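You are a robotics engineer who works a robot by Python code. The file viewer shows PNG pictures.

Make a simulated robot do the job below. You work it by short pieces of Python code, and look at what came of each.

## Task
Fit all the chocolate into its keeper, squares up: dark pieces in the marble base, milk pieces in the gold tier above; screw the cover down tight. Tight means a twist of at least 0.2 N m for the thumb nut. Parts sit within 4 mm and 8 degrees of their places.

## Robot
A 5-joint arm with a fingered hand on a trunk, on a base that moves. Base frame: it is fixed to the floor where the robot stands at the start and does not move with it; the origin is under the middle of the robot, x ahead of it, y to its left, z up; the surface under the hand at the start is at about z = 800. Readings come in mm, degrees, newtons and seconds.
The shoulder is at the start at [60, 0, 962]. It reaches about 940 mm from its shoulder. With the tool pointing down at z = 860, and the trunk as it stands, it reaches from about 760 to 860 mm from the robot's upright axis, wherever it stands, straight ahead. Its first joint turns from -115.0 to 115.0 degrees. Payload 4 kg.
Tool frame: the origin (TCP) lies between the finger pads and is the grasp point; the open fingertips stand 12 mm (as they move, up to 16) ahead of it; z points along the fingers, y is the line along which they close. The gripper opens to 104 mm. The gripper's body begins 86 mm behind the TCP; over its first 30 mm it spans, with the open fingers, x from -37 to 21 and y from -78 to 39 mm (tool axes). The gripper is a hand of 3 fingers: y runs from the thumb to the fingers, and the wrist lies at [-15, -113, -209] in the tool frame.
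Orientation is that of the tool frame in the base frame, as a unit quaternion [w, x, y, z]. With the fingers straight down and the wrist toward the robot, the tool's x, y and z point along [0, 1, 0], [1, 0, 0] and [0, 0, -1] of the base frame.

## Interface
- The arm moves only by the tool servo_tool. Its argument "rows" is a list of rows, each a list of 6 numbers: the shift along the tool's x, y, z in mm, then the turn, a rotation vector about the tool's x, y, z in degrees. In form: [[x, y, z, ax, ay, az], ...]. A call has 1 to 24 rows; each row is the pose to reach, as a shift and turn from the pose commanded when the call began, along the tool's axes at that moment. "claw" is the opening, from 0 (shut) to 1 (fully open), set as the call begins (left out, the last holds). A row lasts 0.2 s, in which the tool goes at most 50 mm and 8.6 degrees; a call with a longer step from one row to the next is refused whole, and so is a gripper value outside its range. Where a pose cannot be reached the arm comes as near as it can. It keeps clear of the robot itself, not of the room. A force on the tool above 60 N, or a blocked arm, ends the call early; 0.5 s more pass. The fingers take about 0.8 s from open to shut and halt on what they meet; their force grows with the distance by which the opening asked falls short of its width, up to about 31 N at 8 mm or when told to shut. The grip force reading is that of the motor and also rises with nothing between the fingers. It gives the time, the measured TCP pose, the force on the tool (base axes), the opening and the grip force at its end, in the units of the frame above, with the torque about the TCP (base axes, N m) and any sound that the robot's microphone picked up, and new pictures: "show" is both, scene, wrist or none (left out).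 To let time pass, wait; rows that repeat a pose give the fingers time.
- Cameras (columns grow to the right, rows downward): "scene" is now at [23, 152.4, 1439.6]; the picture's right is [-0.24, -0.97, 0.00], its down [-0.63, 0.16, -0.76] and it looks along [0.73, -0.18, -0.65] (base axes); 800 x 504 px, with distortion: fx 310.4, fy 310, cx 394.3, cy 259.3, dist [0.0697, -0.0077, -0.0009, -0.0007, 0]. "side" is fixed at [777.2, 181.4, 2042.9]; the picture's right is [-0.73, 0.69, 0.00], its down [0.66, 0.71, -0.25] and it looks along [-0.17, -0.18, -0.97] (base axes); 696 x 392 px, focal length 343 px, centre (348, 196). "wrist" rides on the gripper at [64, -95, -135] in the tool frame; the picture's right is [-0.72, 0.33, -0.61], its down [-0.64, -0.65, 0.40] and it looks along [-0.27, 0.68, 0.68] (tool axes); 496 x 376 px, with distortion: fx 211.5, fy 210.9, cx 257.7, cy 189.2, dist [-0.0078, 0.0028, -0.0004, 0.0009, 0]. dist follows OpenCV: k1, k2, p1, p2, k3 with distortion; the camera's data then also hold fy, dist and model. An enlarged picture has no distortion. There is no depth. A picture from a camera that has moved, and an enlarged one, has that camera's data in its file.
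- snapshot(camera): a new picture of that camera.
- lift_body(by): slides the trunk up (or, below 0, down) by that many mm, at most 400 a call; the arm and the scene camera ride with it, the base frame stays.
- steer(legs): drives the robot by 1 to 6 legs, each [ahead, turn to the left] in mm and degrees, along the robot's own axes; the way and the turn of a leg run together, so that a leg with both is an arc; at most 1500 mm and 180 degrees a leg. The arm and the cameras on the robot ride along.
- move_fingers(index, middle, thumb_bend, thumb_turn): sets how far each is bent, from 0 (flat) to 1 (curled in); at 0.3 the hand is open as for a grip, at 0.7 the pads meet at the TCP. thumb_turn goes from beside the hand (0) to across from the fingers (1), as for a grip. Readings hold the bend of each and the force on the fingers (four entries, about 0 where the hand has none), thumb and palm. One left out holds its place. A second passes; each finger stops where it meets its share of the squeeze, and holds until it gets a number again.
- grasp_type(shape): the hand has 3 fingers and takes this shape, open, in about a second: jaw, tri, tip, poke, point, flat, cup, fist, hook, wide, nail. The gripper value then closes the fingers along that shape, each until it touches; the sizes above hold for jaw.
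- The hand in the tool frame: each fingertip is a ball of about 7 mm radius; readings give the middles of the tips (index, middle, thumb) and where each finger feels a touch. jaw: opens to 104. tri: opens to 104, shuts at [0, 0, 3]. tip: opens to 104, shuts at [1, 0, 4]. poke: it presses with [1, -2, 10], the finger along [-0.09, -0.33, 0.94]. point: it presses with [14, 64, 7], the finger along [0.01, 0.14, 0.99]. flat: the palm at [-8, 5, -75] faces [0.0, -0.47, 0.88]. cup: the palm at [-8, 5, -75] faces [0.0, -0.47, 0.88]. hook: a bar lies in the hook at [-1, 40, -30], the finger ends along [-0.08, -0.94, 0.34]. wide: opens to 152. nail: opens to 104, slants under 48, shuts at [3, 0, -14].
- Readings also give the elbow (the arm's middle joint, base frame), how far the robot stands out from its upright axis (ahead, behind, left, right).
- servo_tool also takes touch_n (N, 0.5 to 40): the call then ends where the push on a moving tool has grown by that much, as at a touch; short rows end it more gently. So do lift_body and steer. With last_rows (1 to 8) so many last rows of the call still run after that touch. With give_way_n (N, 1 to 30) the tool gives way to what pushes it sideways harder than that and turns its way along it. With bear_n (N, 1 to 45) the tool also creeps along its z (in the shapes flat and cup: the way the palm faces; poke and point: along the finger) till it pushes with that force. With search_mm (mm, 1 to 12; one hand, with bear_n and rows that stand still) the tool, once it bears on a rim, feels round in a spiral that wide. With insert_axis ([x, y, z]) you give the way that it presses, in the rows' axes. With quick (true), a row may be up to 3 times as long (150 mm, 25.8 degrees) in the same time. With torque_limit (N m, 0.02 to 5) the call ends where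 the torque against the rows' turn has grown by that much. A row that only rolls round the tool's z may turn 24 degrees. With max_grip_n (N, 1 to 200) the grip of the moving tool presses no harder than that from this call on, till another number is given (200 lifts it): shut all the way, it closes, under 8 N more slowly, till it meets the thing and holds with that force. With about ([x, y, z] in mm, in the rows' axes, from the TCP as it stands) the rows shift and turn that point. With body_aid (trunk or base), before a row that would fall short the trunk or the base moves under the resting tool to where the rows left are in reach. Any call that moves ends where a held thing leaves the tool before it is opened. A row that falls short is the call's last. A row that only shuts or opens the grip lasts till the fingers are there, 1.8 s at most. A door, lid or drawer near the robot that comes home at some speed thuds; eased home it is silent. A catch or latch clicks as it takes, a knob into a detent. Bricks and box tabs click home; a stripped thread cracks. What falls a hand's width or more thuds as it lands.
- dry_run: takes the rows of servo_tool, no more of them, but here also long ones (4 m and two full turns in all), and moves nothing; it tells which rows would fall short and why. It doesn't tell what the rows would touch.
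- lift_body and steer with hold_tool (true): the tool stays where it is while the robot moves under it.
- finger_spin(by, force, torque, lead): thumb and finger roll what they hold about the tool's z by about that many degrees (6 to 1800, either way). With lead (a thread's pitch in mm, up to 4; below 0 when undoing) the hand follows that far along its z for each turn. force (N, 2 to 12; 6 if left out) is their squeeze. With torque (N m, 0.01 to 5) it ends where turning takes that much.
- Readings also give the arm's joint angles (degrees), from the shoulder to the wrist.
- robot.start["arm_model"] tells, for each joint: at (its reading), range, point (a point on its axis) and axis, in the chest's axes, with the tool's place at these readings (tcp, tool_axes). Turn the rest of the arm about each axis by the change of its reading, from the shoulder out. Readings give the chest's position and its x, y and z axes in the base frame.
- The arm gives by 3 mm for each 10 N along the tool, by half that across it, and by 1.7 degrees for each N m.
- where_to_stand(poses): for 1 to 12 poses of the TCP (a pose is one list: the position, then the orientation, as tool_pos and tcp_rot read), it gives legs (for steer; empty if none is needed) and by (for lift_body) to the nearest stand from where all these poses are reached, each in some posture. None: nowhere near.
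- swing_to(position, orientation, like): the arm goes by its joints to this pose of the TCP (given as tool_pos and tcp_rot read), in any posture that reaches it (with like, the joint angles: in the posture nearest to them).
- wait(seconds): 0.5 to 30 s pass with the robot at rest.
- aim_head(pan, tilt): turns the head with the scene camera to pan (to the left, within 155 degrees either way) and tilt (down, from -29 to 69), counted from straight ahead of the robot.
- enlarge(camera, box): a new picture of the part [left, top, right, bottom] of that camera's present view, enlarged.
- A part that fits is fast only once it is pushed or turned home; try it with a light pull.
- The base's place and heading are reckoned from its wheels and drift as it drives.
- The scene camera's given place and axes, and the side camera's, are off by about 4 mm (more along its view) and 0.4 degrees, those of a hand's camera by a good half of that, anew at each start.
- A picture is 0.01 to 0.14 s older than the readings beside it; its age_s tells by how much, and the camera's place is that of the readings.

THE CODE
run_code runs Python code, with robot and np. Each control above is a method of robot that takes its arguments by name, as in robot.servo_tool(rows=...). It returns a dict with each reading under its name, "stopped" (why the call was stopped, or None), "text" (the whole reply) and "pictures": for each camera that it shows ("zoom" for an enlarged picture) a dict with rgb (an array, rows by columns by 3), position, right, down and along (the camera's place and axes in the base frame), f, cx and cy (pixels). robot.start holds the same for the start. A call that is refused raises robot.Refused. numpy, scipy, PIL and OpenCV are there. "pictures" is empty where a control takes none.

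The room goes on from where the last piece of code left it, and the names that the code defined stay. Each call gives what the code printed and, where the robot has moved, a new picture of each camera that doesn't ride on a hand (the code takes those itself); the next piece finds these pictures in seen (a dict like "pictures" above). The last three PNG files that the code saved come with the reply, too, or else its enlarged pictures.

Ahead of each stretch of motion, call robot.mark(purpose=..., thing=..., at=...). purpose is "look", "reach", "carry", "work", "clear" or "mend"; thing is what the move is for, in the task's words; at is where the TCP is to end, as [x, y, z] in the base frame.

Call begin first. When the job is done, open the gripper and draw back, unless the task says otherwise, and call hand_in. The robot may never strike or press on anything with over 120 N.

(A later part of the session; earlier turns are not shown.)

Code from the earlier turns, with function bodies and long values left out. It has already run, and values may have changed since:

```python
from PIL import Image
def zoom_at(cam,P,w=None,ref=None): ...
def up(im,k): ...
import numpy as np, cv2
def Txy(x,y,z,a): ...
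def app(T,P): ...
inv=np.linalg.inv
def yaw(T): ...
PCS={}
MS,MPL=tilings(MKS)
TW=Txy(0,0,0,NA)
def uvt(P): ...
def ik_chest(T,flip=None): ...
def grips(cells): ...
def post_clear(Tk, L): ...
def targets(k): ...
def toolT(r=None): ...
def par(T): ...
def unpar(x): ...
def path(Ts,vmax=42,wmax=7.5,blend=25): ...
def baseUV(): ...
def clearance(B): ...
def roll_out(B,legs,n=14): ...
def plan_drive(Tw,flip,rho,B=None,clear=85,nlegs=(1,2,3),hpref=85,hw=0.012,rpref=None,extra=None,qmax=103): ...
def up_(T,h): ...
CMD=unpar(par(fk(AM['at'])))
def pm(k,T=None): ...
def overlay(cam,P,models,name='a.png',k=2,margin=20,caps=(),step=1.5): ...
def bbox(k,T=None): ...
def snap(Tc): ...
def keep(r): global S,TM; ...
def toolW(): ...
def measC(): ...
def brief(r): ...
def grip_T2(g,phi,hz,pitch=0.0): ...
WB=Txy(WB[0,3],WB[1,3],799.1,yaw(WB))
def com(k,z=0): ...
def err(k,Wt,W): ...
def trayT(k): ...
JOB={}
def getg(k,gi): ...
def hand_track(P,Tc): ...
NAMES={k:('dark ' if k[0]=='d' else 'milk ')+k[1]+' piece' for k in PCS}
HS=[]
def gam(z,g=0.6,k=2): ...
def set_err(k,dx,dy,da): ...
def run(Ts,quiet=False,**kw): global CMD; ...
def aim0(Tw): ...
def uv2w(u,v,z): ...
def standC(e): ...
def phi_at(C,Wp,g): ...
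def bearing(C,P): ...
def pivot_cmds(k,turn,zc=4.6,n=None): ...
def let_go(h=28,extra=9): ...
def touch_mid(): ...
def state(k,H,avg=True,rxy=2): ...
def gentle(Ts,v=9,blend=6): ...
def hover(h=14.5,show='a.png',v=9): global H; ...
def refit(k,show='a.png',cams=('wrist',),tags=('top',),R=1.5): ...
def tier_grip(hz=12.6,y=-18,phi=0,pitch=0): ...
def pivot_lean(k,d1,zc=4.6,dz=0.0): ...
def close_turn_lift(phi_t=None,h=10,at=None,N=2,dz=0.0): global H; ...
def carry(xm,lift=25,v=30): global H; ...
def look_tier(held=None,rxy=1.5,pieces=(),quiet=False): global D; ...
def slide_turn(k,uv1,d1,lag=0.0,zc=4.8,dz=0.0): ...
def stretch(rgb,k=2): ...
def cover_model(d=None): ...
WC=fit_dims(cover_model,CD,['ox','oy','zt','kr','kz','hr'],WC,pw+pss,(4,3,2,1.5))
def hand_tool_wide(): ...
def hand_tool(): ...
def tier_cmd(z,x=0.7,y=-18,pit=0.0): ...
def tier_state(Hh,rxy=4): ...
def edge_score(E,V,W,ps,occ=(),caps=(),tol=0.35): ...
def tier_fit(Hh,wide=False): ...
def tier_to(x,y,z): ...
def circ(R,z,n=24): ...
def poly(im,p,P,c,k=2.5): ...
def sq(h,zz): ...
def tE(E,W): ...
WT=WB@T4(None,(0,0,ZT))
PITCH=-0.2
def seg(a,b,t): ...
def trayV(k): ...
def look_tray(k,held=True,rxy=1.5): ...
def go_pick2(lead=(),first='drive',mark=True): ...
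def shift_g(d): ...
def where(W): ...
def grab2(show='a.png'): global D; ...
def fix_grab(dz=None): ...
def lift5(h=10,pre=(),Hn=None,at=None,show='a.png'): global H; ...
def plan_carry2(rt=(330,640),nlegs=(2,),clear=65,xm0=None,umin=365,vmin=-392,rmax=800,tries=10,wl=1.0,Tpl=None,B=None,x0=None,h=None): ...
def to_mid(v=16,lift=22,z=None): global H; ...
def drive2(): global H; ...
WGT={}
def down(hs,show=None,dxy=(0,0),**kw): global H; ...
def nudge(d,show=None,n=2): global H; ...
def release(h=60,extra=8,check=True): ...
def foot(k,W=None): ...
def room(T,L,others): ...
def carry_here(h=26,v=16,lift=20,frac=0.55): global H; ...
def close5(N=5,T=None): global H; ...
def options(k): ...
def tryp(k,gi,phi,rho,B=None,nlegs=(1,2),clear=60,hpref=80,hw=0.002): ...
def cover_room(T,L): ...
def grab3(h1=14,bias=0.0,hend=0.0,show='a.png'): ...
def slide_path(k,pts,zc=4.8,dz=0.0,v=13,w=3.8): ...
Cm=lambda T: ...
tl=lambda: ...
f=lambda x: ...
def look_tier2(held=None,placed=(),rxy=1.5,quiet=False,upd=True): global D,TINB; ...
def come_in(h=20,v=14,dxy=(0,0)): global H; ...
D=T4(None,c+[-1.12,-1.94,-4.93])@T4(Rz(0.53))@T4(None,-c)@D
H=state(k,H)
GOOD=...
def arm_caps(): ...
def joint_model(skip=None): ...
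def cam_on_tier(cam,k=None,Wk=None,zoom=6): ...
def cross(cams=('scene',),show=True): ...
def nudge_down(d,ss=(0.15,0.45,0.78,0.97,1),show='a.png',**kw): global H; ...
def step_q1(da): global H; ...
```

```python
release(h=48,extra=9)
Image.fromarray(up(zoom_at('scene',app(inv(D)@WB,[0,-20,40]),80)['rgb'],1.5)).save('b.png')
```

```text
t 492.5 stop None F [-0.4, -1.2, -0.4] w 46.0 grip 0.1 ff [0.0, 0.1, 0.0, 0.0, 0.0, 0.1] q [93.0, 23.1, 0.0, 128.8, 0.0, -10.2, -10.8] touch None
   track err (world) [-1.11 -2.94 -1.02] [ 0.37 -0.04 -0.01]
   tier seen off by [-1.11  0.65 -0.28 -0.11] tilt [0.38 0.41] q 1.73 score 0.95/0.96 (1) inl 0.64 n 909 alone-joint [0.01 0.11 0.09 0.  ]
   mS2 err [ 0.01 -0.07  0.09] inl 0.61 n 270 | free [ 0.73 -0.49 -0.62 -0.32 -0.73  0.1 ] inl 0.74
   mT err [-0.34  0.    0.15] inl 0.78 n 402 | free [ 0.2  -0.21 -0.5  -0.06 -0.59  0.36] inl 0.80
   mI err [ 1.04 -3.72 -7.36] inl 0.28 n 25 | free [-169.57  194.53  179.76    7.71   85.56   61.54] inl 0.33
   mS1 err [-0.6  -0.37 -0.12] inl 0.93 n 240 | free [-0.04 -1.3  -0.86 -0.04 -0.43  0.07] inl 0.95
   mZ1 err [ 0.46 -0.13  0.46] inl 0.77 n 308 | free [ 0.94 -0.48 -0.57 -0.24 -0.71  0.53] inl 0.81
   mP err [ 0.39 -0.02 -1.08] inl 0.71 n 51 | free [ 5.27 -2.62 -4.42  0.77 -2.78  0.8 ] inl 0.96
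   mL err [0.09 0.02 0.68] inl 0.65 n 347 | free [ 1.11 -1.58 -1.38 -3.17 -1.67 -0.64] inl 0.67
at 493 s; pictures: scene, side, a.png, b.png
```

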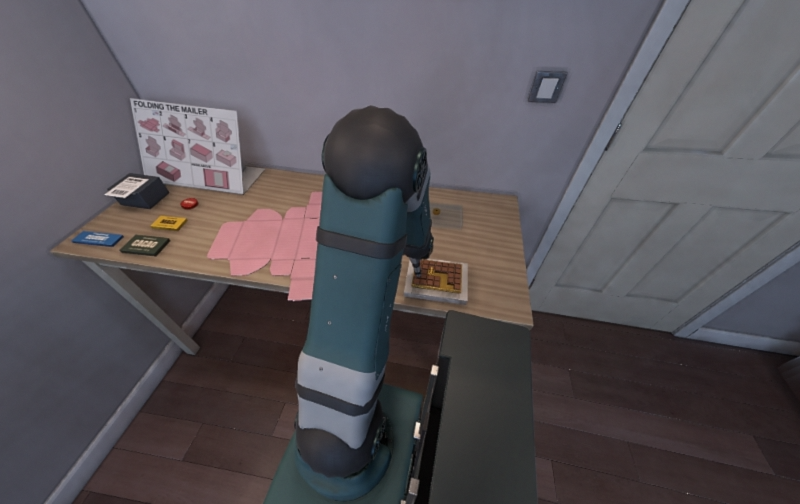

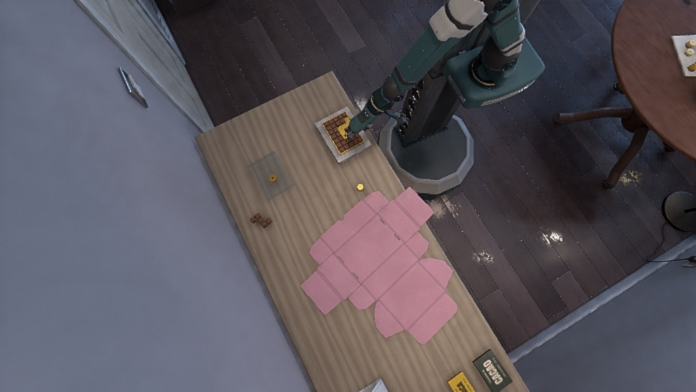

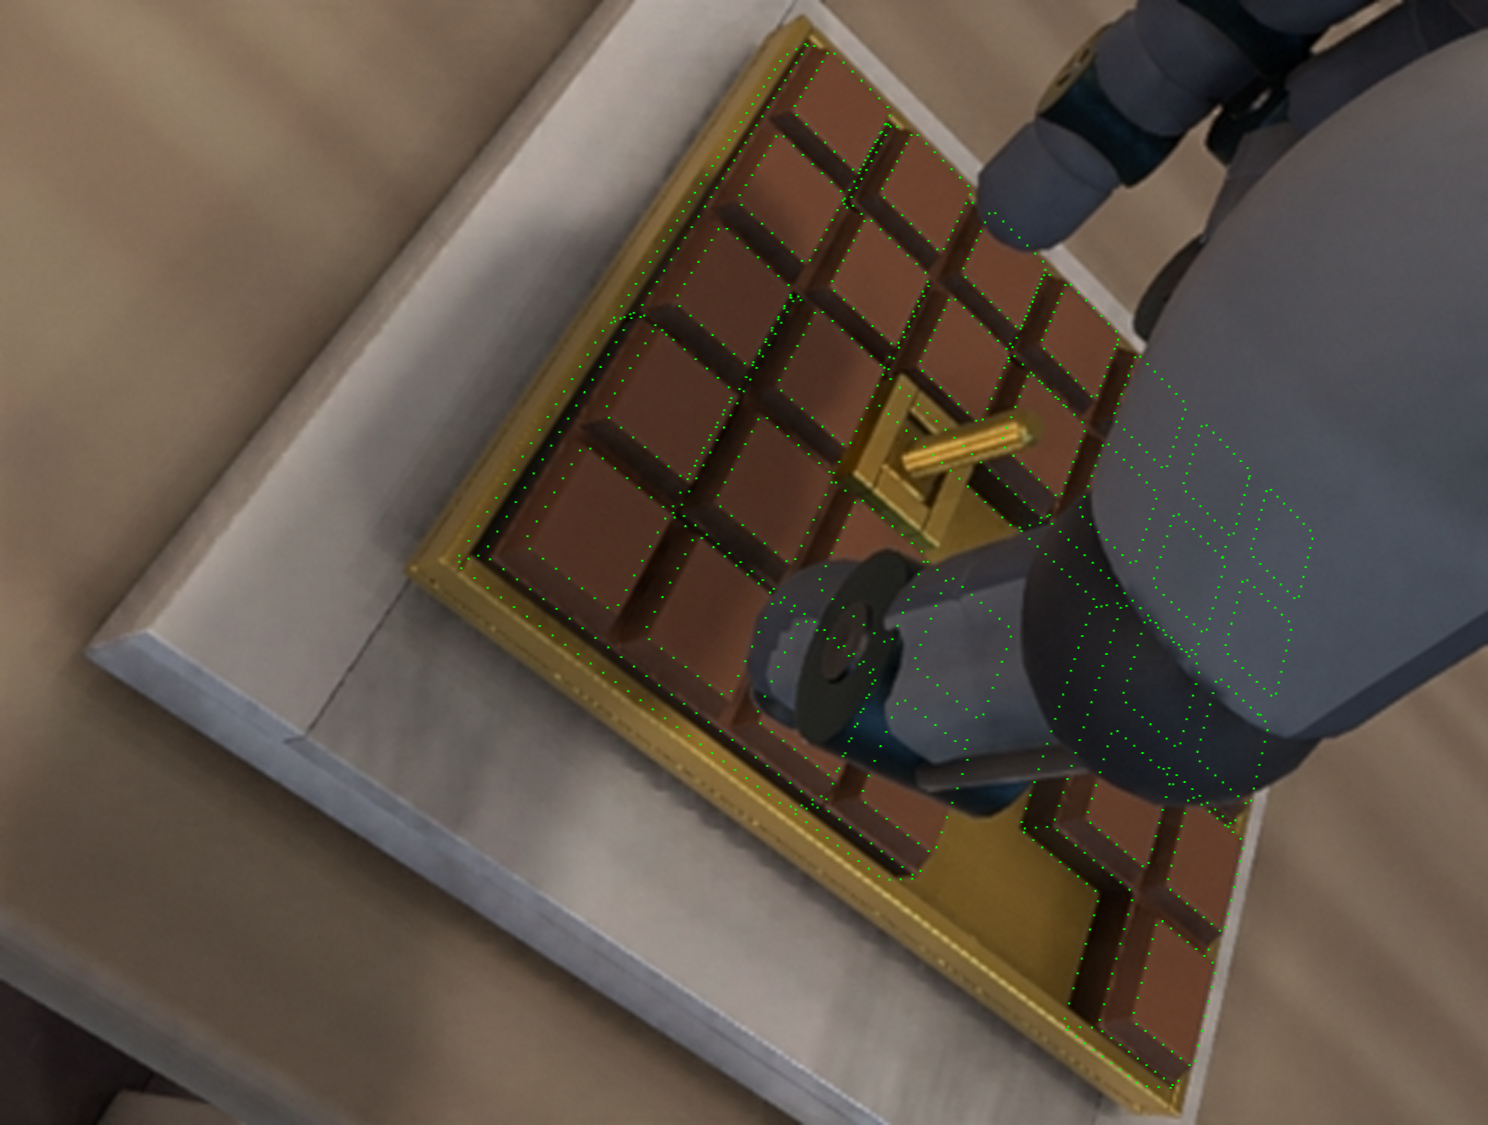

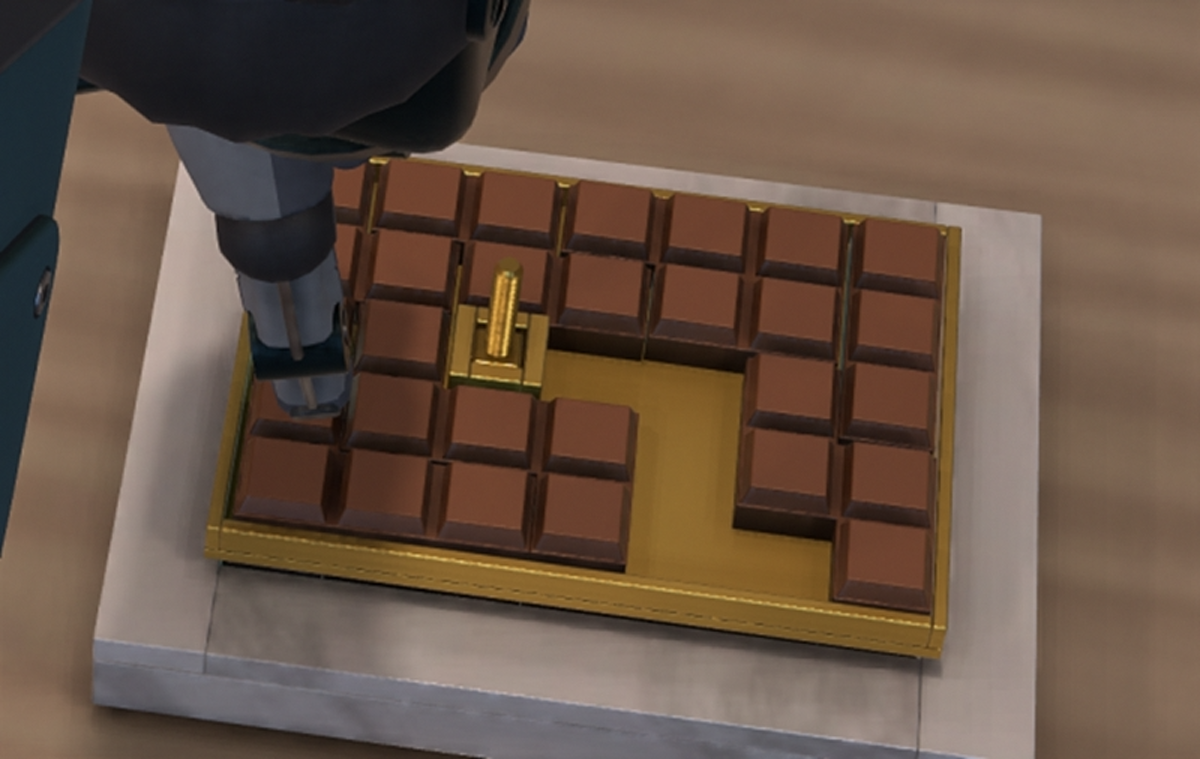

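```python
for kk,v in GOOD.items(): set_err(kk,*v)
GOOD['mL']=(0.09,0.1,0.65); set_err('mL',*GOOD['mL'])
k='mZ2'; HZ=13.0; print(baseUV())
for gi,g in enumerate(grips(PCS[k]['cells'])): print(gi,g['kind'],g['a'],g['b'],round(g['L']),round(g['off'],1))
for phi in (-11,-14,-17):
    a=tryp(k,0,phi,655,clear=65,hpref=62,hw=0.02)
    if a:
        g2=getg(k,2); b=plan_drive(WB@targets(k)[1]@grip_T2(g2,-6,HZ,PITCH),False,(338,352),B=a['end'],nlegs=(1,),clear=65,hpref=70,hw=0.002)
        if b: print('     ',bearing(a['C'],uv2w(630,40,0)),bearing(b['C'],uv2w(630,40,0)),bearing(b['C'],WC[:3,3]),bearing(b['C'],WB[:3,3]))
```

```text
[-70.95 -76.32  85.7 ]
0 flat [-34.7  20. ] [-5.3 20. ] 29 0.0
1 flat [-5.3 20. ] [-34.7  20. ] 29 0.0
2 flat [-20.  -14.7] [-20.   54.7] 69 0.0
3 flat [-20.   54.7] [-20.  -14.7] 69 0.0
legs [[-149.0, -29.99], [287.4, -7.66]] end [58. 11. 48.] rho 655 q1 51 az -3.0 clear 91 cost 5.1
    phi -11 [ 776.  -51. -299.  141.  -18.] [ 50.99  73.65   0.    47.33   0.    20.43 -17.76] True
legs [[-208.5, 6.36]] end [ -73. -152.   54.] rho 352 q1 61 az -6.7 clear 91 cost 2.1
      (np.float64(-1.6366424478426653), np.float64(532.4609710127322)) (np.float64(12.092060645197265), np.float64(683.0611085122574)) (np.float64(0.48586017061533504), np.float64(802.1288520493846)) (np.float64(-0.6348066338506907), np.float64(487.86999578098727))
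legs [[-44.0, -28.46], [230.6, -10.89]] end [58. 63. 46.] rho 655 q1 53 az -6.6 clear 65 cost 4.8
    phi -14 [ 779.  -53. -299.  141.  -22.] [ 52.84  73.83   0.    47.25   0.    19.51 -22.33] True
legs [[-252.4, 39.49]] end [ -43. -163.   86.] rho 352 q1 93 az -6.7 clear 65 cost 2.9
      (np.float64(-7.1607340644568245), np.float64(535.125029616063)) (np.float64(12.081386709392142), np.float64(683.4363299921198)) (np.float64(0.4823452993929885), np.float64(802.522006387255)) (np.float64(-0.6396803426271171), np.float64(488.2640380489398))
legs [[174.9, -34.13], [73.3, -25.72]] end [ 49. 130.  26.] rho 655 q1 36 az -10.0 clear 65 cost 7.3
    phi -17 [ 783.  -36. -299.  140.  -27.] [ 35.72  74.07   0.    47.14   0.    18.38 -26.72] True
at 493 s; pictures: none, as the robot has not moved
```

```python
aZ=tryp(k,0,-14,655,clear=65,hpref=62,hw=0.02); g=getg(k,0); HZ=13.0
JOB.update(k=k,g=g,ti=0,phi=-14,pick=aZ,Tpre=snap(inv(aZ['C'])@up_(PCS[k]['T']@grip_T2(g,-14,HZ,PITCH),58)))
x0=par(CMD); x=par(JOB['Tpre']); xm=x0*0.25+x*0.75; xm[2]=x0[2]; Ts=path([CMD,unpar(xm),JOB['Tpre']]); C=aZ['C']
print(min(post_clear(inv(WB)@C@T,g['L']+11) for T in Ts),min(cover_room(C@T,g['L']+11).min() for T in Ts),min(post_clear(inv(WB)@standC(e)@measC(),50) for e in aZ['P']))
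go_pick2(lead=[unpar(xm)]); e=grab3(h1=13,show='b.png')
```

```text
legs [[-44.0, -28.46], [230.6, -10.89]] end [58. 63. 46.] rho 655 q1 53 az -6.6 clear 65 cost 4.8
    phi -14 [ 779.  -53. -299.  141.  -22.] [ 52.84  73.83   0.    47.25   0.    19.51 -22.33] True
109.02707990358796 48.5 26.463507870447906
  t 495.5 stop None F [0.3, 1.1, 0.3] w 46.0 grip 0.1 ff [0.1, 0.0, 0.0, 0.0, 0.0, 0.0] q [93.1, 23.2, 0.0, 128.9, 0.0, -11.0, -10.8] touch None
   base [56.74 65.25 46.84] track [-1.81 -5.21 -2.41]
  t 498.9 stop None F [-0.5, -0.2, -1.1] w 28.3 grip 0.1 ff [0.0, 0.0, 0.0, 0.1, 0.0, 0.0] q [53.0, 67.0, 0.0, 51.3, 0.0, 22.3, -22.7] touch None
   track err (world) [-1.21 -2.83 -3.36] [ 0.06 -0.08 -0.14]
   mZ2 moved [ 0.86  8.4  -1.54] rot [0.   0.   0.69] q 2.00 inl 0.87 n 477
   mZ2 moved [-0.03 -0.05  0.05] rot [0.   0.   0.01] q 0.00 inl 0.89 n 481
   phi -13.8 [ 52.5   72.88   0.    48.85   0.    18.85 -21.98]
   mZ2 moved [ 0.3  -0.14  2.08] rot [0.   0.   0.01] q 1.68 inl 0.88 n 370
   tcp off (along, across, up) [-0.41 -0.06 12.8 ] rot [-0.13 -0.21  0.05] F [1.1, -0.4, -0.2]
   mZ2 moved [-0.38  0.11 -1.79] rot [0.   0.   0.04] q 1.68 inl 0.89 n 324
   tcp off (along, across, up) [0.25 0.08 1.95] rot [-0.01  0.1   0.04] F [0.1, -0.6, -0.4]
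   mZ2 moved [ 1.26  0.25 -0.96] rot [ 0.    0.   -0.16] q 1.92 inl 0.90 n 330
   tcp off (along, across, up) [ 0.29 -0.29  0.25] rot [-0.05  0.04 -0.01] F [0.6, -0.5, 0.6]
None [0.3, 0.0, 0.0, 0.0, 0.1, 0.1]
at 502 s; pictures: scene, side, a.png, b.png
```

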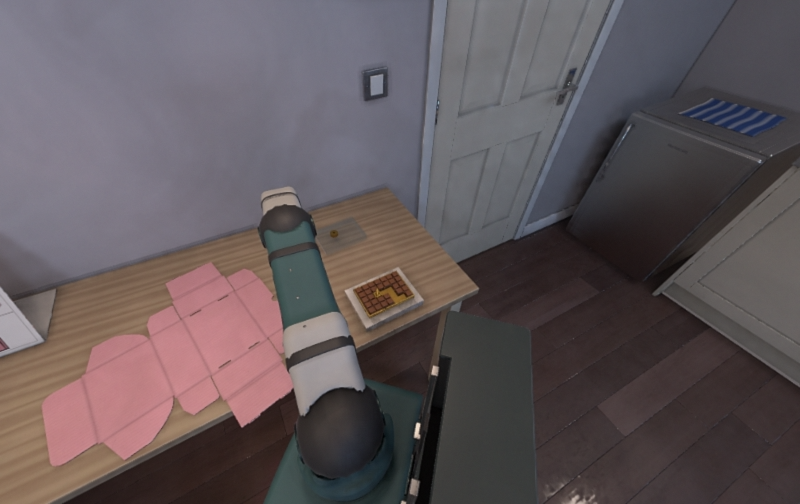

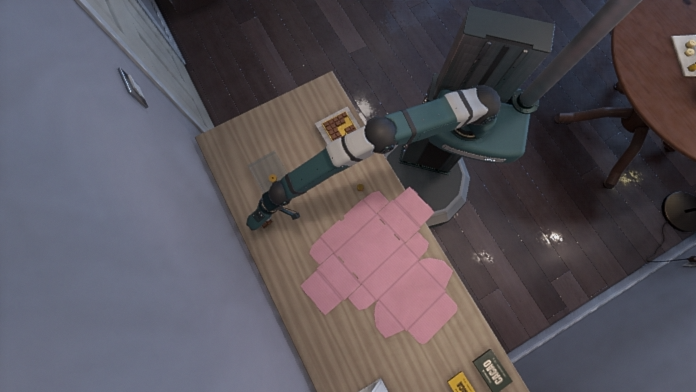

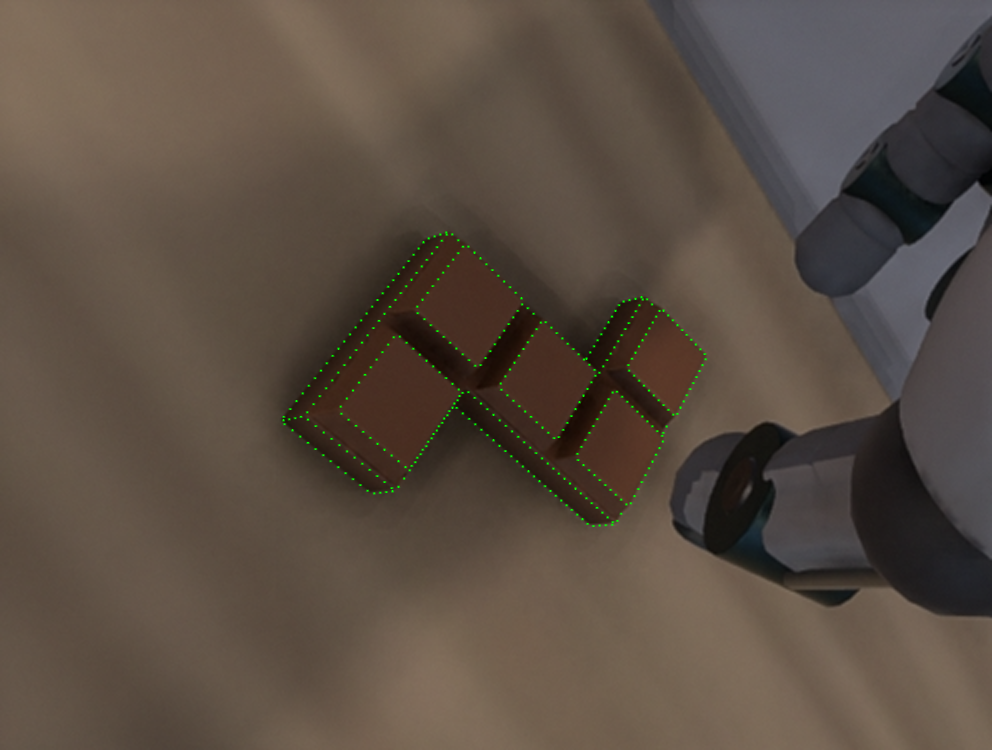

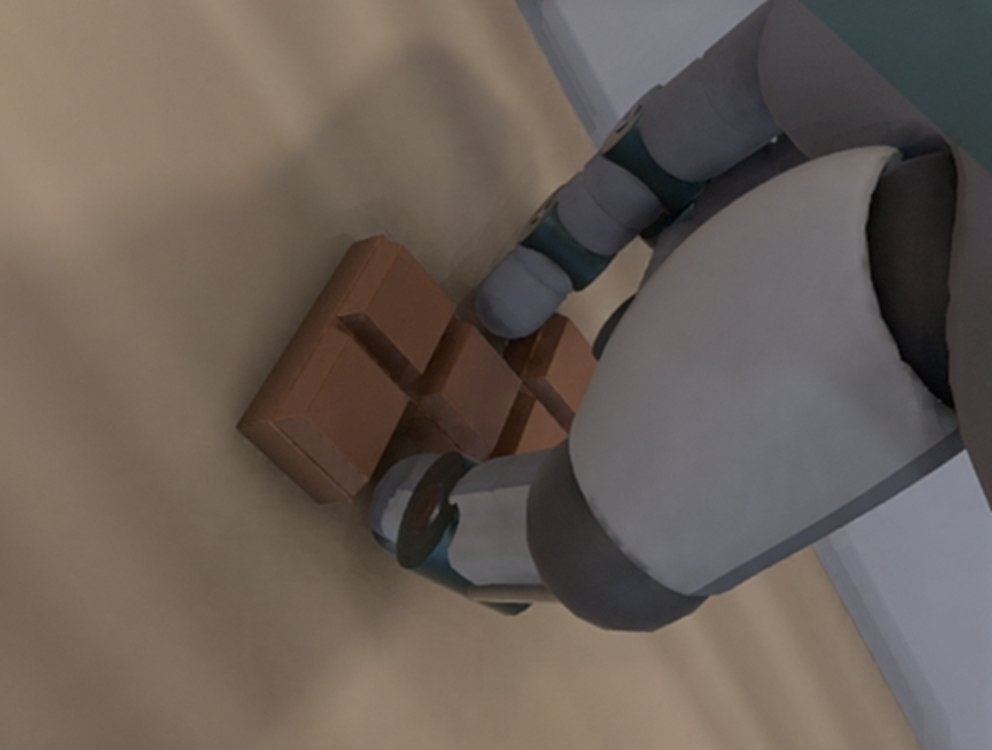

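```python
ok=close5(T=snap(up_(CMD,-0.3)))
Ts,Hn,Wend=slide_path(k,[(810,38,3),(740,43,12)]); print(min(cover_room(Cm(T),g['L']).min() for T in Ts))
if ok:
    robot.mark(purpose='carry',thing=NAMES[k],at=[float(a) for a in app(inv(D),uv2w(635,40,814))])
    r=run(Ts); assert not r['stopped']; HS.clear(); H=state(k,Hn,rxy=2.5); print(inv(H)[2,3],tl(),uvt(app(toolW()@H,com(k))))
    if inv(H)[2,3]<15.2 and S['finger_force']>2:
        T2,H2,W2=slide_path(k,[(635,40,36)],dz=0.4); print(min(cover_room(Cm(T),g['L']).min() for T in T2),yaw(inv(TW)@W2)); r=run(T2); assert not r['stopped']; HS.clear(); H=state(k,H2,rxy=2.5); print(inv(H)[2,3],tl(),uvt(app(toolW()@H,com(k))),yaw(inv(TW)@toolW()@H))
Image.fromarray(gam(zoom_at('wrist',(inv(D)@toolW())[:3,3],200),0.8)).save('a.png')
```

```text
t 503.4 stop None F [0.52, 0.13, 0.88] w 17.5 grip 5.2 ff [1.7, 0.0, 0.0, 0.1, 2.8, 0.1] q [52.6, 72.6, 0.0, 49.9, 0.0, 18.0, -22.3] touch [[1.1, 7.8, 5.7], None, [2.1, -14.8, 6.9]]
   track err (world) [ 0.19 -2.57 -3.78] [-0.07 -0.15  0.03]
   t 503.4 com in tool [ 1.1  -1.03  6.21] (free [ 1.1  -1.03  6.21] ) rot [0.04 0.3  0.2 ] z 800.1 inl 0.91/435 w 17.5 F 5.2 1.7 2.8
   tcp over piece bottom 13.3
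50.6
  t 506.5 stop None F [1.5, 0.1, 1.1] w 17.7 grip 3.1 ff [2.6, 0.0, 0.0, 0.0, 2.3, 0.1] q [52.9, 52.1, 0.0, 92.8, 0.0, -2.1, -3.3] touch [[0.0, 8.3, 5.2], None, [0.1, -11.4, 5.0]]
   track err (world) [ 0.04 -3.57 -2.88] [ 0.04 -0.19 -0.14]
   t 506.5 com in tool [ 1.22 -0.73  6.29] (free [ 1.08 -0.41  6.7 ] ) rot [0.28 0.2  0.4 ] z 801.0 inl 0.96/449 w 17.7 F 3.1 2.6 2.3
13.335707496446506 [0.21 0.34] [740.39  42.41]
34.9 -45.9795587594313
  t 509.2 stop None F [0.2, -0.8, 2.4] w 15.6 grip 3.2 ff [2.5, 0.0, 0.0, 0.1, 2.1, 0.0] q [57.2, 45.7, 0.0, 125.3, 0.0, -39.7, 47.9] touch [[-1.2, 8.6, 6.2], None, [-0.7, -10.7, 4.9]]
   track err (world) [-1.02 -6.44 -1.08] [-0.1  -0.24 -0.26]
   t 509.2 com in tool [ 0.23 -0.45  8.75] (free [ 0.19 -0.39  8.85] ) rot [0.19 0.39 2.39] z 801.7 inl 0.88/387 w 15.6 F 3.2 2.5 2.1
14.140728336026509 [0.13 0.24] [635.62  37.59] -43.56524253115868
at 509 s; pictures: scene, side, a.png
```

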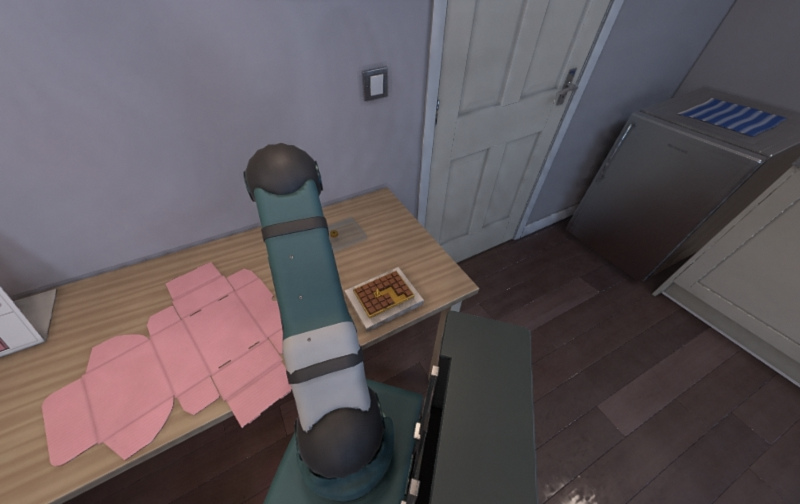

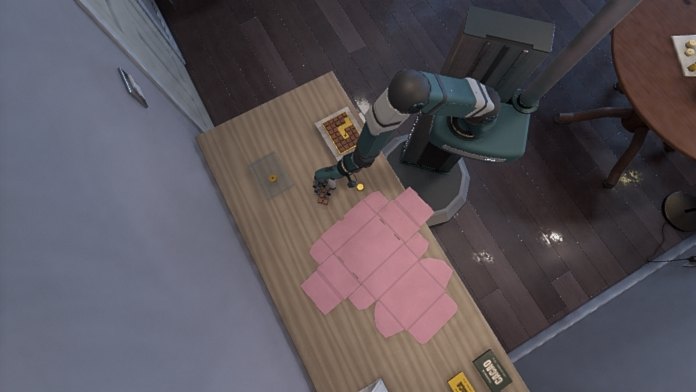

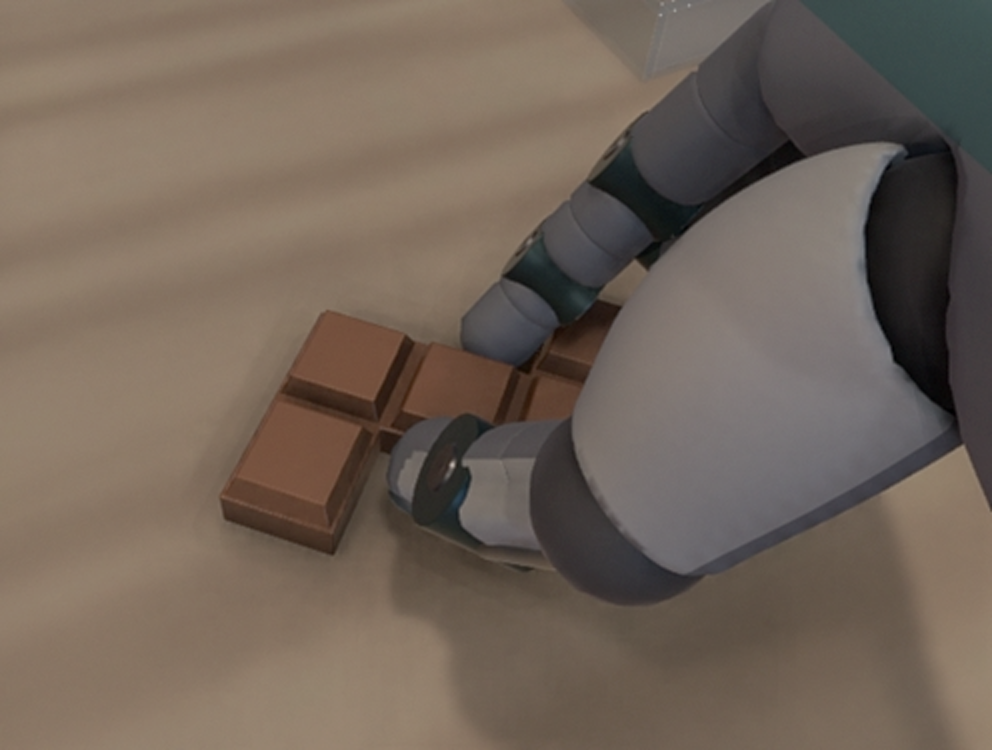

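```python
import inspect
for c,n in (('scene','a'),('side','b'),('wrist','c')):
    Image.fromarray(up(robot.snapshot(camera=c)['pictures'][c]['rgb'],2 if c!='scene' else 1.6)).save(n+'.png')
print(JOB.keys(),JOB['k'],JOB['ti'],JOB['g']); print(baseUV(),S['joint angles'],HZ,PITCH,WGT)
print(MS[0]); print(PCS['mZ2']['cells'])
for i,g in enumerate(grips(PCS['mZ2']['cells'])): print(i,g)
```

```text
dict_keys(['k', 'g', 'ti', 'phi', 'flip', 'pick', 'Tpre', 'rt', 'kwt', 'Tgoal', 'W', 'place', 'Tpre2', 'xm', 'track']) mZ2 0 {'a': array([-37.72,  20.  ]), 'b': array([-3.58, 20.  ]), 'kind': 'flat', 'L': np.float64(34.14), 'off': np.float64(0.0)}
[59.72 54.16 46.84] [57.2, 45.7, 0.0, 125.3, 0.0, -39.7, 47.9] 13.0 -0.2 {}
{'mS1': frozenset({(-1, -4), (0, -3), (-1, -3), (-2, -4)}), 'mI': frozenset({(0, -4), (1, -4), (2, -4)}), 'mZ2': frozenset({(-2, -2), (-1, -2), (-2, -3), (0, -2), (0, -1)}), 'mP': frozenset({(2, -2), (2, -1), (2, -3), (1, -2), (1, -3)}), 'mZ1': frozenset({(0, 1), (-2, -1), (-1, -1), (-1, 1), (-1, 0)}), 'mS2': frozenset({(1, 0), (1, -1), (2, 0), (2, 1)}), 'mL': frozenset({(-2, 0), (-2, 1), (-1, 2), (-2, 2)}), 'mT': frozenset({(1, 1), (0, 2), (1, 2), (2, 2)})}
[(0, 0), (-1, 0), (-1, 1), (-1, 2), (-2, 2)]
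0 {'a': array([-34.7,  20. ]), 'b': array([-5.3, 20. ]), 'kind': 'flat', 'L': np.float64(29.400000000000002), 'off': np.float64(0.0)}
1 {'a': array([-5.3, 20. ]), 'b': array([-34.7,  20. ]), 'kind': 'flat', 'L': np.float64(29.400000000000002), 'off': np.float64(0.0)}
2 {'a': array([-20. , -14.7]), 'b': array([-20. ,  54.7]), 'kind': 'flat', 'L': np.float64(69.4), 'off': np.float64(0.0)}
3 {'a': array([-20. ,  54.7]), 'b': array([-20. , -14.7]), 'kind': 'flat', 'L': np.float64(69.4), 'off': np.float64(0.0)}
at 509 s; pictures: a.png, b.png, c.png
```

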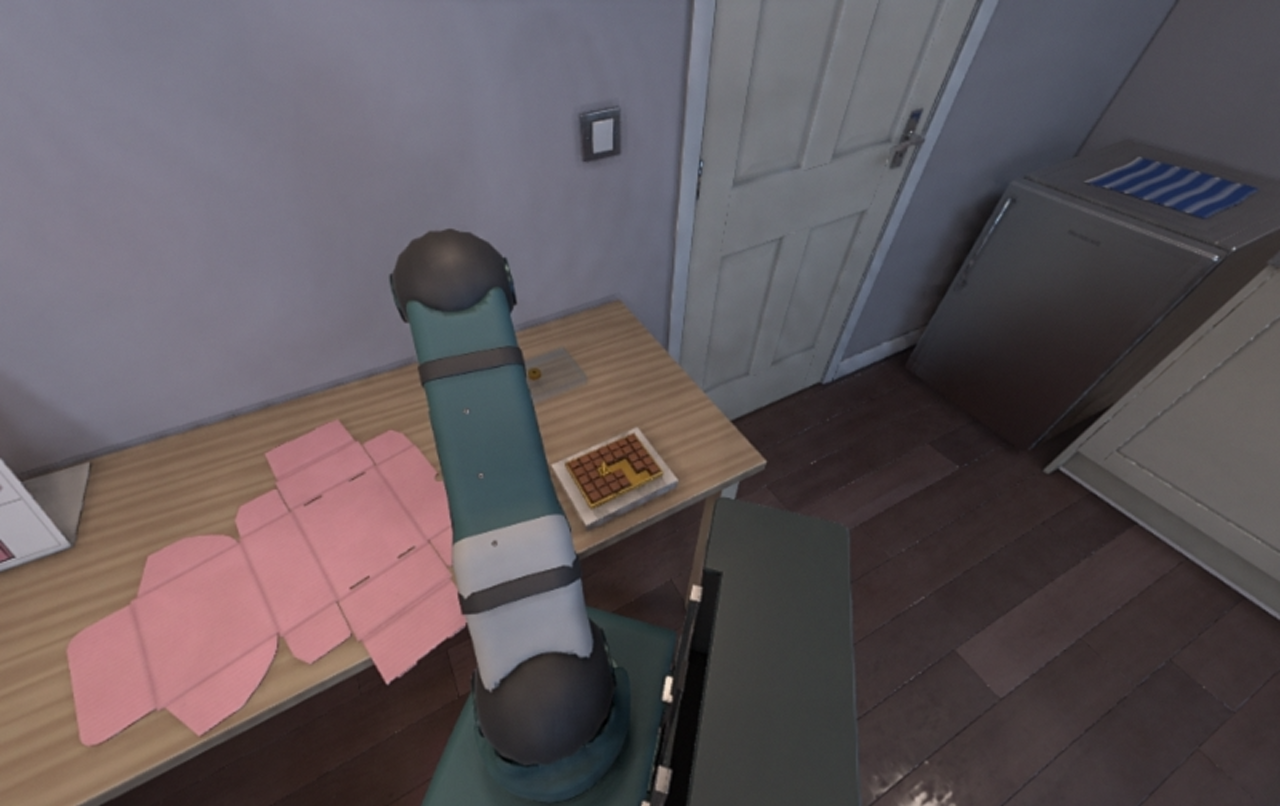

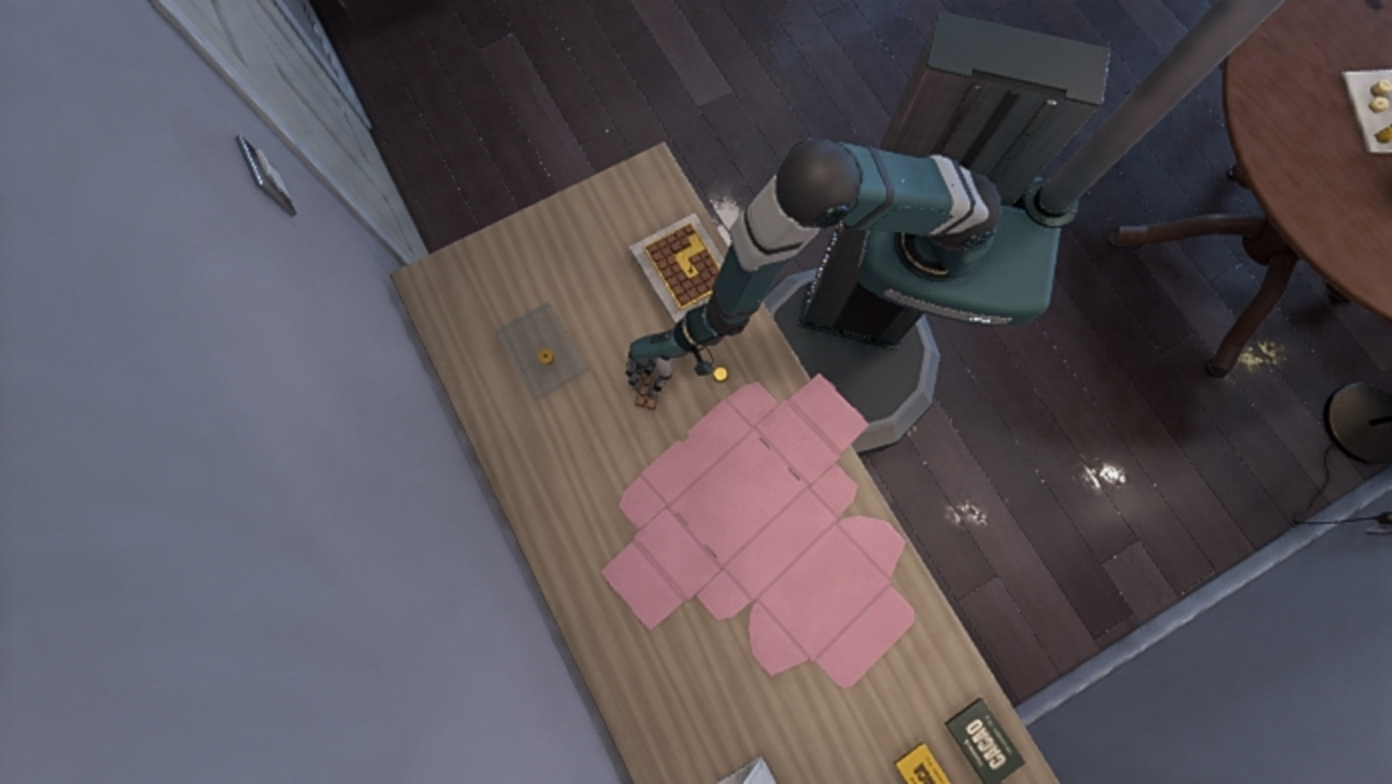

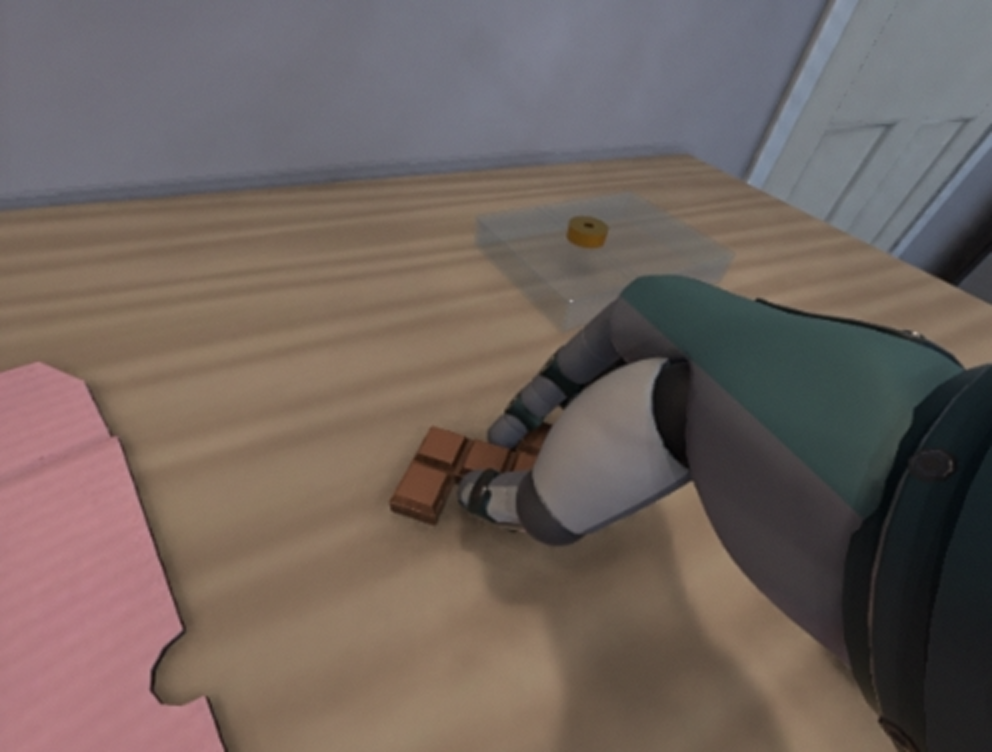

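```python
k='mZ2'; Wn=toolW()@H; c=app(Wn,com(k)); Wp=Txy(0,0,800.7,yaw(Wn)); Wp[:2,3]=c[:2]-app(Wp,com(k))[:2]
print(uvt(c),yaw(inv(TW)@Wp))
g2=getg(k,2); print(g2)
B=baseUV()
for legs in ([[-252,39]],[[-240,36]],[[-265,40]],[[-230,34]],[[-280,42]],[[-210,32]]):
    P=roll_out(B,np.array(legs,float)); e=P[-1]; C=standC(e)
    try:
        php=phi_at(C,Wp,g2); pht=phi_at(C,WT@inv(WT)@trayT(k)@targets(k)[1],g2)
    except Exception as ex: print(ex); continue
    print(legs,e.round(0),'clear %.0f'%clearance(P).min(),'pick lean %.1f'%php,np.round(bearing(C,c),0),'place lean %.1f'%pht,np.round(bearing(C,app(trayT(k)@targets(k)[1],com(k))),0),'cover',np.round(bearing(C,WC[:3,3]),1),'post',np.round(bearing(C,WB[:3,3]),1),'nut',np.round(bearing(C,uv2w(496,87,800)),1))
```

```text
[635.62  37.59] -43.56524253115868
{'a': array([-20.  , -17.72]), 'b': array([-20.  ,  56.42]), 'kind': 'flat', 'L': np.float64(74.14), 'off': np.float64(0.0)}
[[-252, 39]] [ -39. -172.   86.] clear 68 pick lean -29.3 [ 13. 687.] place lean -5.2 [ -4. 467.] cover [  1.2 799.5] post [  0.5 485.1] nut [ 20.6 567.3]
[[-240, 36]] [ -41. -160.   83.] clear 68 pick lean -30.4 [ 12. 683.] place lean -6.3 [ -6. 466.] cover [  0.3 797.4] post [ -1.  483.2] nut [ 19.5 561.2]
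[[-265, 40]] [ -42. -185.   87.] clear 68 pick lean -28.3 [ 14. 694.] place lean -4.1 [ -3. 470.] cover [  2.  803.8] post [  1.9 489.3] nut [ 21.6 575.4]
[[-230, 34]] [ -40. -149.   81.] clear 68 pick lean -31.4 [ 11. 678.] place lean -7.2 [ -7. 465.] cover [ -0.5 794.9] post [ -2.2 480.9] nut [ 18.6 555.6]
[[-280, 42]] [ -44. -199.   89.] clear 68 pick lean -27.1 [ 15. 701.] place lean -2.9 [ -1. 473.] cover [  3.1 807.7] post [  3.6 493.2] nut [ 22.8 584. ]
[[-210, 32]] [ -35. -130.   79.] clear 68 pick lean -33.2 [  9. 668.] place lean -9.0 [-10. 461.] cover [ -1.8 787.9] post [ -4.5 474.7] nut [ 17.  542.9]
at 509 s; pictures: none, as the robot has not moved
```

```python
let_go(h=52,extra=10); brief(S)
k='mZ2'; W=PCS[k]['T']; print(uvt(app(W,com(k))),yaw(inv(TW)@W),W[2,3])
g2=getg(k,2)
a=plan_drive(WT@inv(WT)@trayT(k)@targets(k)[1]@grip_T2(g2,-6,HZ,PITCH),False,(338,342),nlegs=(1,),clear=65)
C=a['C']; print('pick',phi_at(C,W,g2),'place',phi_at(C,trayT(k)@targets(k)[1],g2),bearing(C,WC[:3,3]),bearing(C,WB[:3,3]))
overlay('wrist',bbox(k),[(*pm(k,W),(0,255,0))],'a.png',margin=40)
```

```text
mZ2 moved [-0.24  0.14  0.42] rot [ 0.    0.   -0.57] q 1.76 inl 0.73 n 278
  t 511.8 stop None F [0.6, -0.1, -0.6] w 24.8 grip 0.0 ff [0.0, 0.1, 0.0, 0.0, 0.0, 0.1] q [57.2, 36.7, 0.0, 128.2, 0.0, -33.5, 47.9] touch None
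[635.35  37.67] -44.13809402203058 802.1458724257162
legs [[-241.4, 41.61]] end [ -30. -164.   88.] rho 342 q1 95 az -6.7 clear 68 cost 2.9
pick -29.256773764306313 place -6.000003893469131 (np.float64(0.5726380266686611), np.float64(792.6013269257471)) (np.float64(-0.5133618545497616), np.float64(478.32098032666835))
at 512 s; pictures: scene, side, a.png
```

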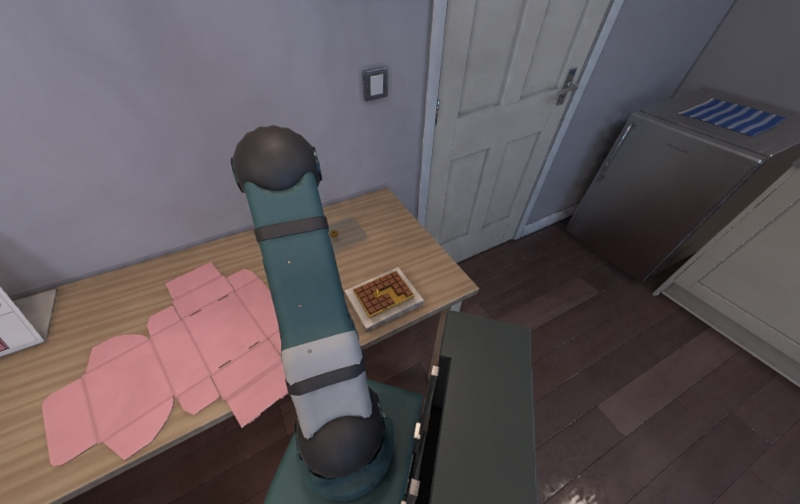

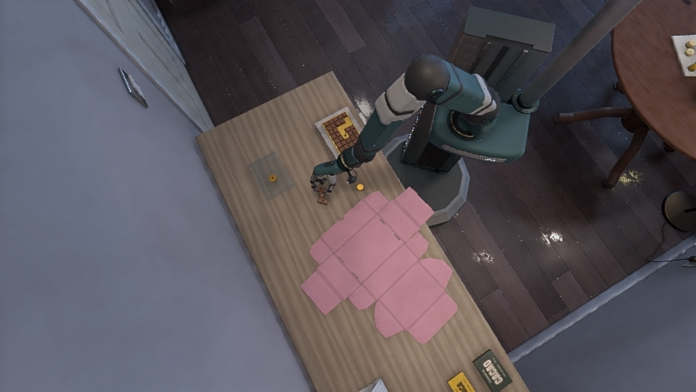

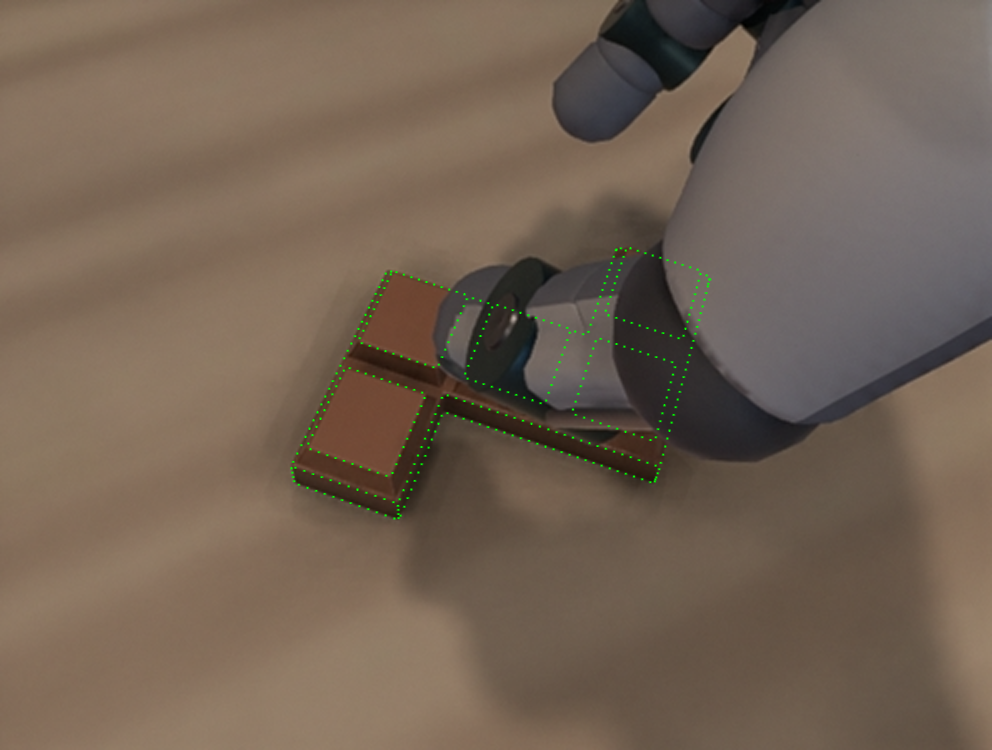

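```python
PCS[k]['T'][2,3]=800.7+0.0
W=PCS[k]['T']; g=getg(k,2); Tp=W@grip_T2(g,-29.3,HZ,PITCH); Tpre=snap(inv(a['C'])@up_(Tp,70))
JOB.update(k=k,g=g,ti=1,phi=-29.3,flip=False,pick=a,Tpre=Tpre)
ht=hand_track(a['P'],CMD); print(ht[:,0].round(0)[::max(1,len(ht)//6)],par(CMD),par(Tpre),ik_chest(Tpre)[0])
print('tips z',[app(toolW(),inv(toolT(S))@np.r_[t,1])[2] if 0 else t[2] for t in S['fingertips']])
```

```text
[[636.  44. 860.]
 [611.  77. 860.]
 [584. 108. 860.]
 [553. 136. 860.]
 [520. 160. 860.]
 [484. 181. 860.]
 [447. 198. 860.]
 [407. 211. 860.]] [ 533.95  -53.04 -244.97  131.3    48.46] [ 677.44  -76.32 -229.2   133.96  -42.62] [ 75.24  46.92   0.    92.34   0.    -5.3  -42.62]
tips z [4.0, -46.7, 2.7]
at 512 s; pictures: none, as the robot has not moved
```

```python
go_pick2(first='drive'); print(baseUV())
```

```text
t 514.2 stop None F [0.5, 0.2, -0.1] w 24.6 grip 0.1 ff [0.0, 0.1, 0.0, 0.0, 0.0, 0.0] q [57.2, 36.7, 0.0, 128.2, 0.0, -33.6, 47.9] touch None
   base [ -28.12 -164.03   88.18] track [-4.41 -1.17 -2.1 ]
  t 517.2 stop None F [-0.5, 0.2, 0.1] w 70.7 grip 0.0 ff [0.0, 0.0, 0.0, 0.0, 0.1, 0.1] q [75.4, 46.7, 0.0, 93.0, 0.0, -5.6, -43.4] touch None
   track err (world) [-2.29 -0.66 -1.07] [ 0.14 -0.26 -0.57]
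   mZ2 moved [-0.51  1.59  0.01] rot [0.   0.   0.05] q 2.56 inl 0.95 n 462
   mZ2 moved [ 0.02 -0.05  0.02] rot [0.   0.   0.04] q 0.00 inl 0.96 n 462
   phi -28.9 [ 74.76  55.49   0.    89.85   0.   -11.33 -41.72]
[ -27.31 -165.94   88.18]
at 517 s; pictures: scene, side, a.png
```

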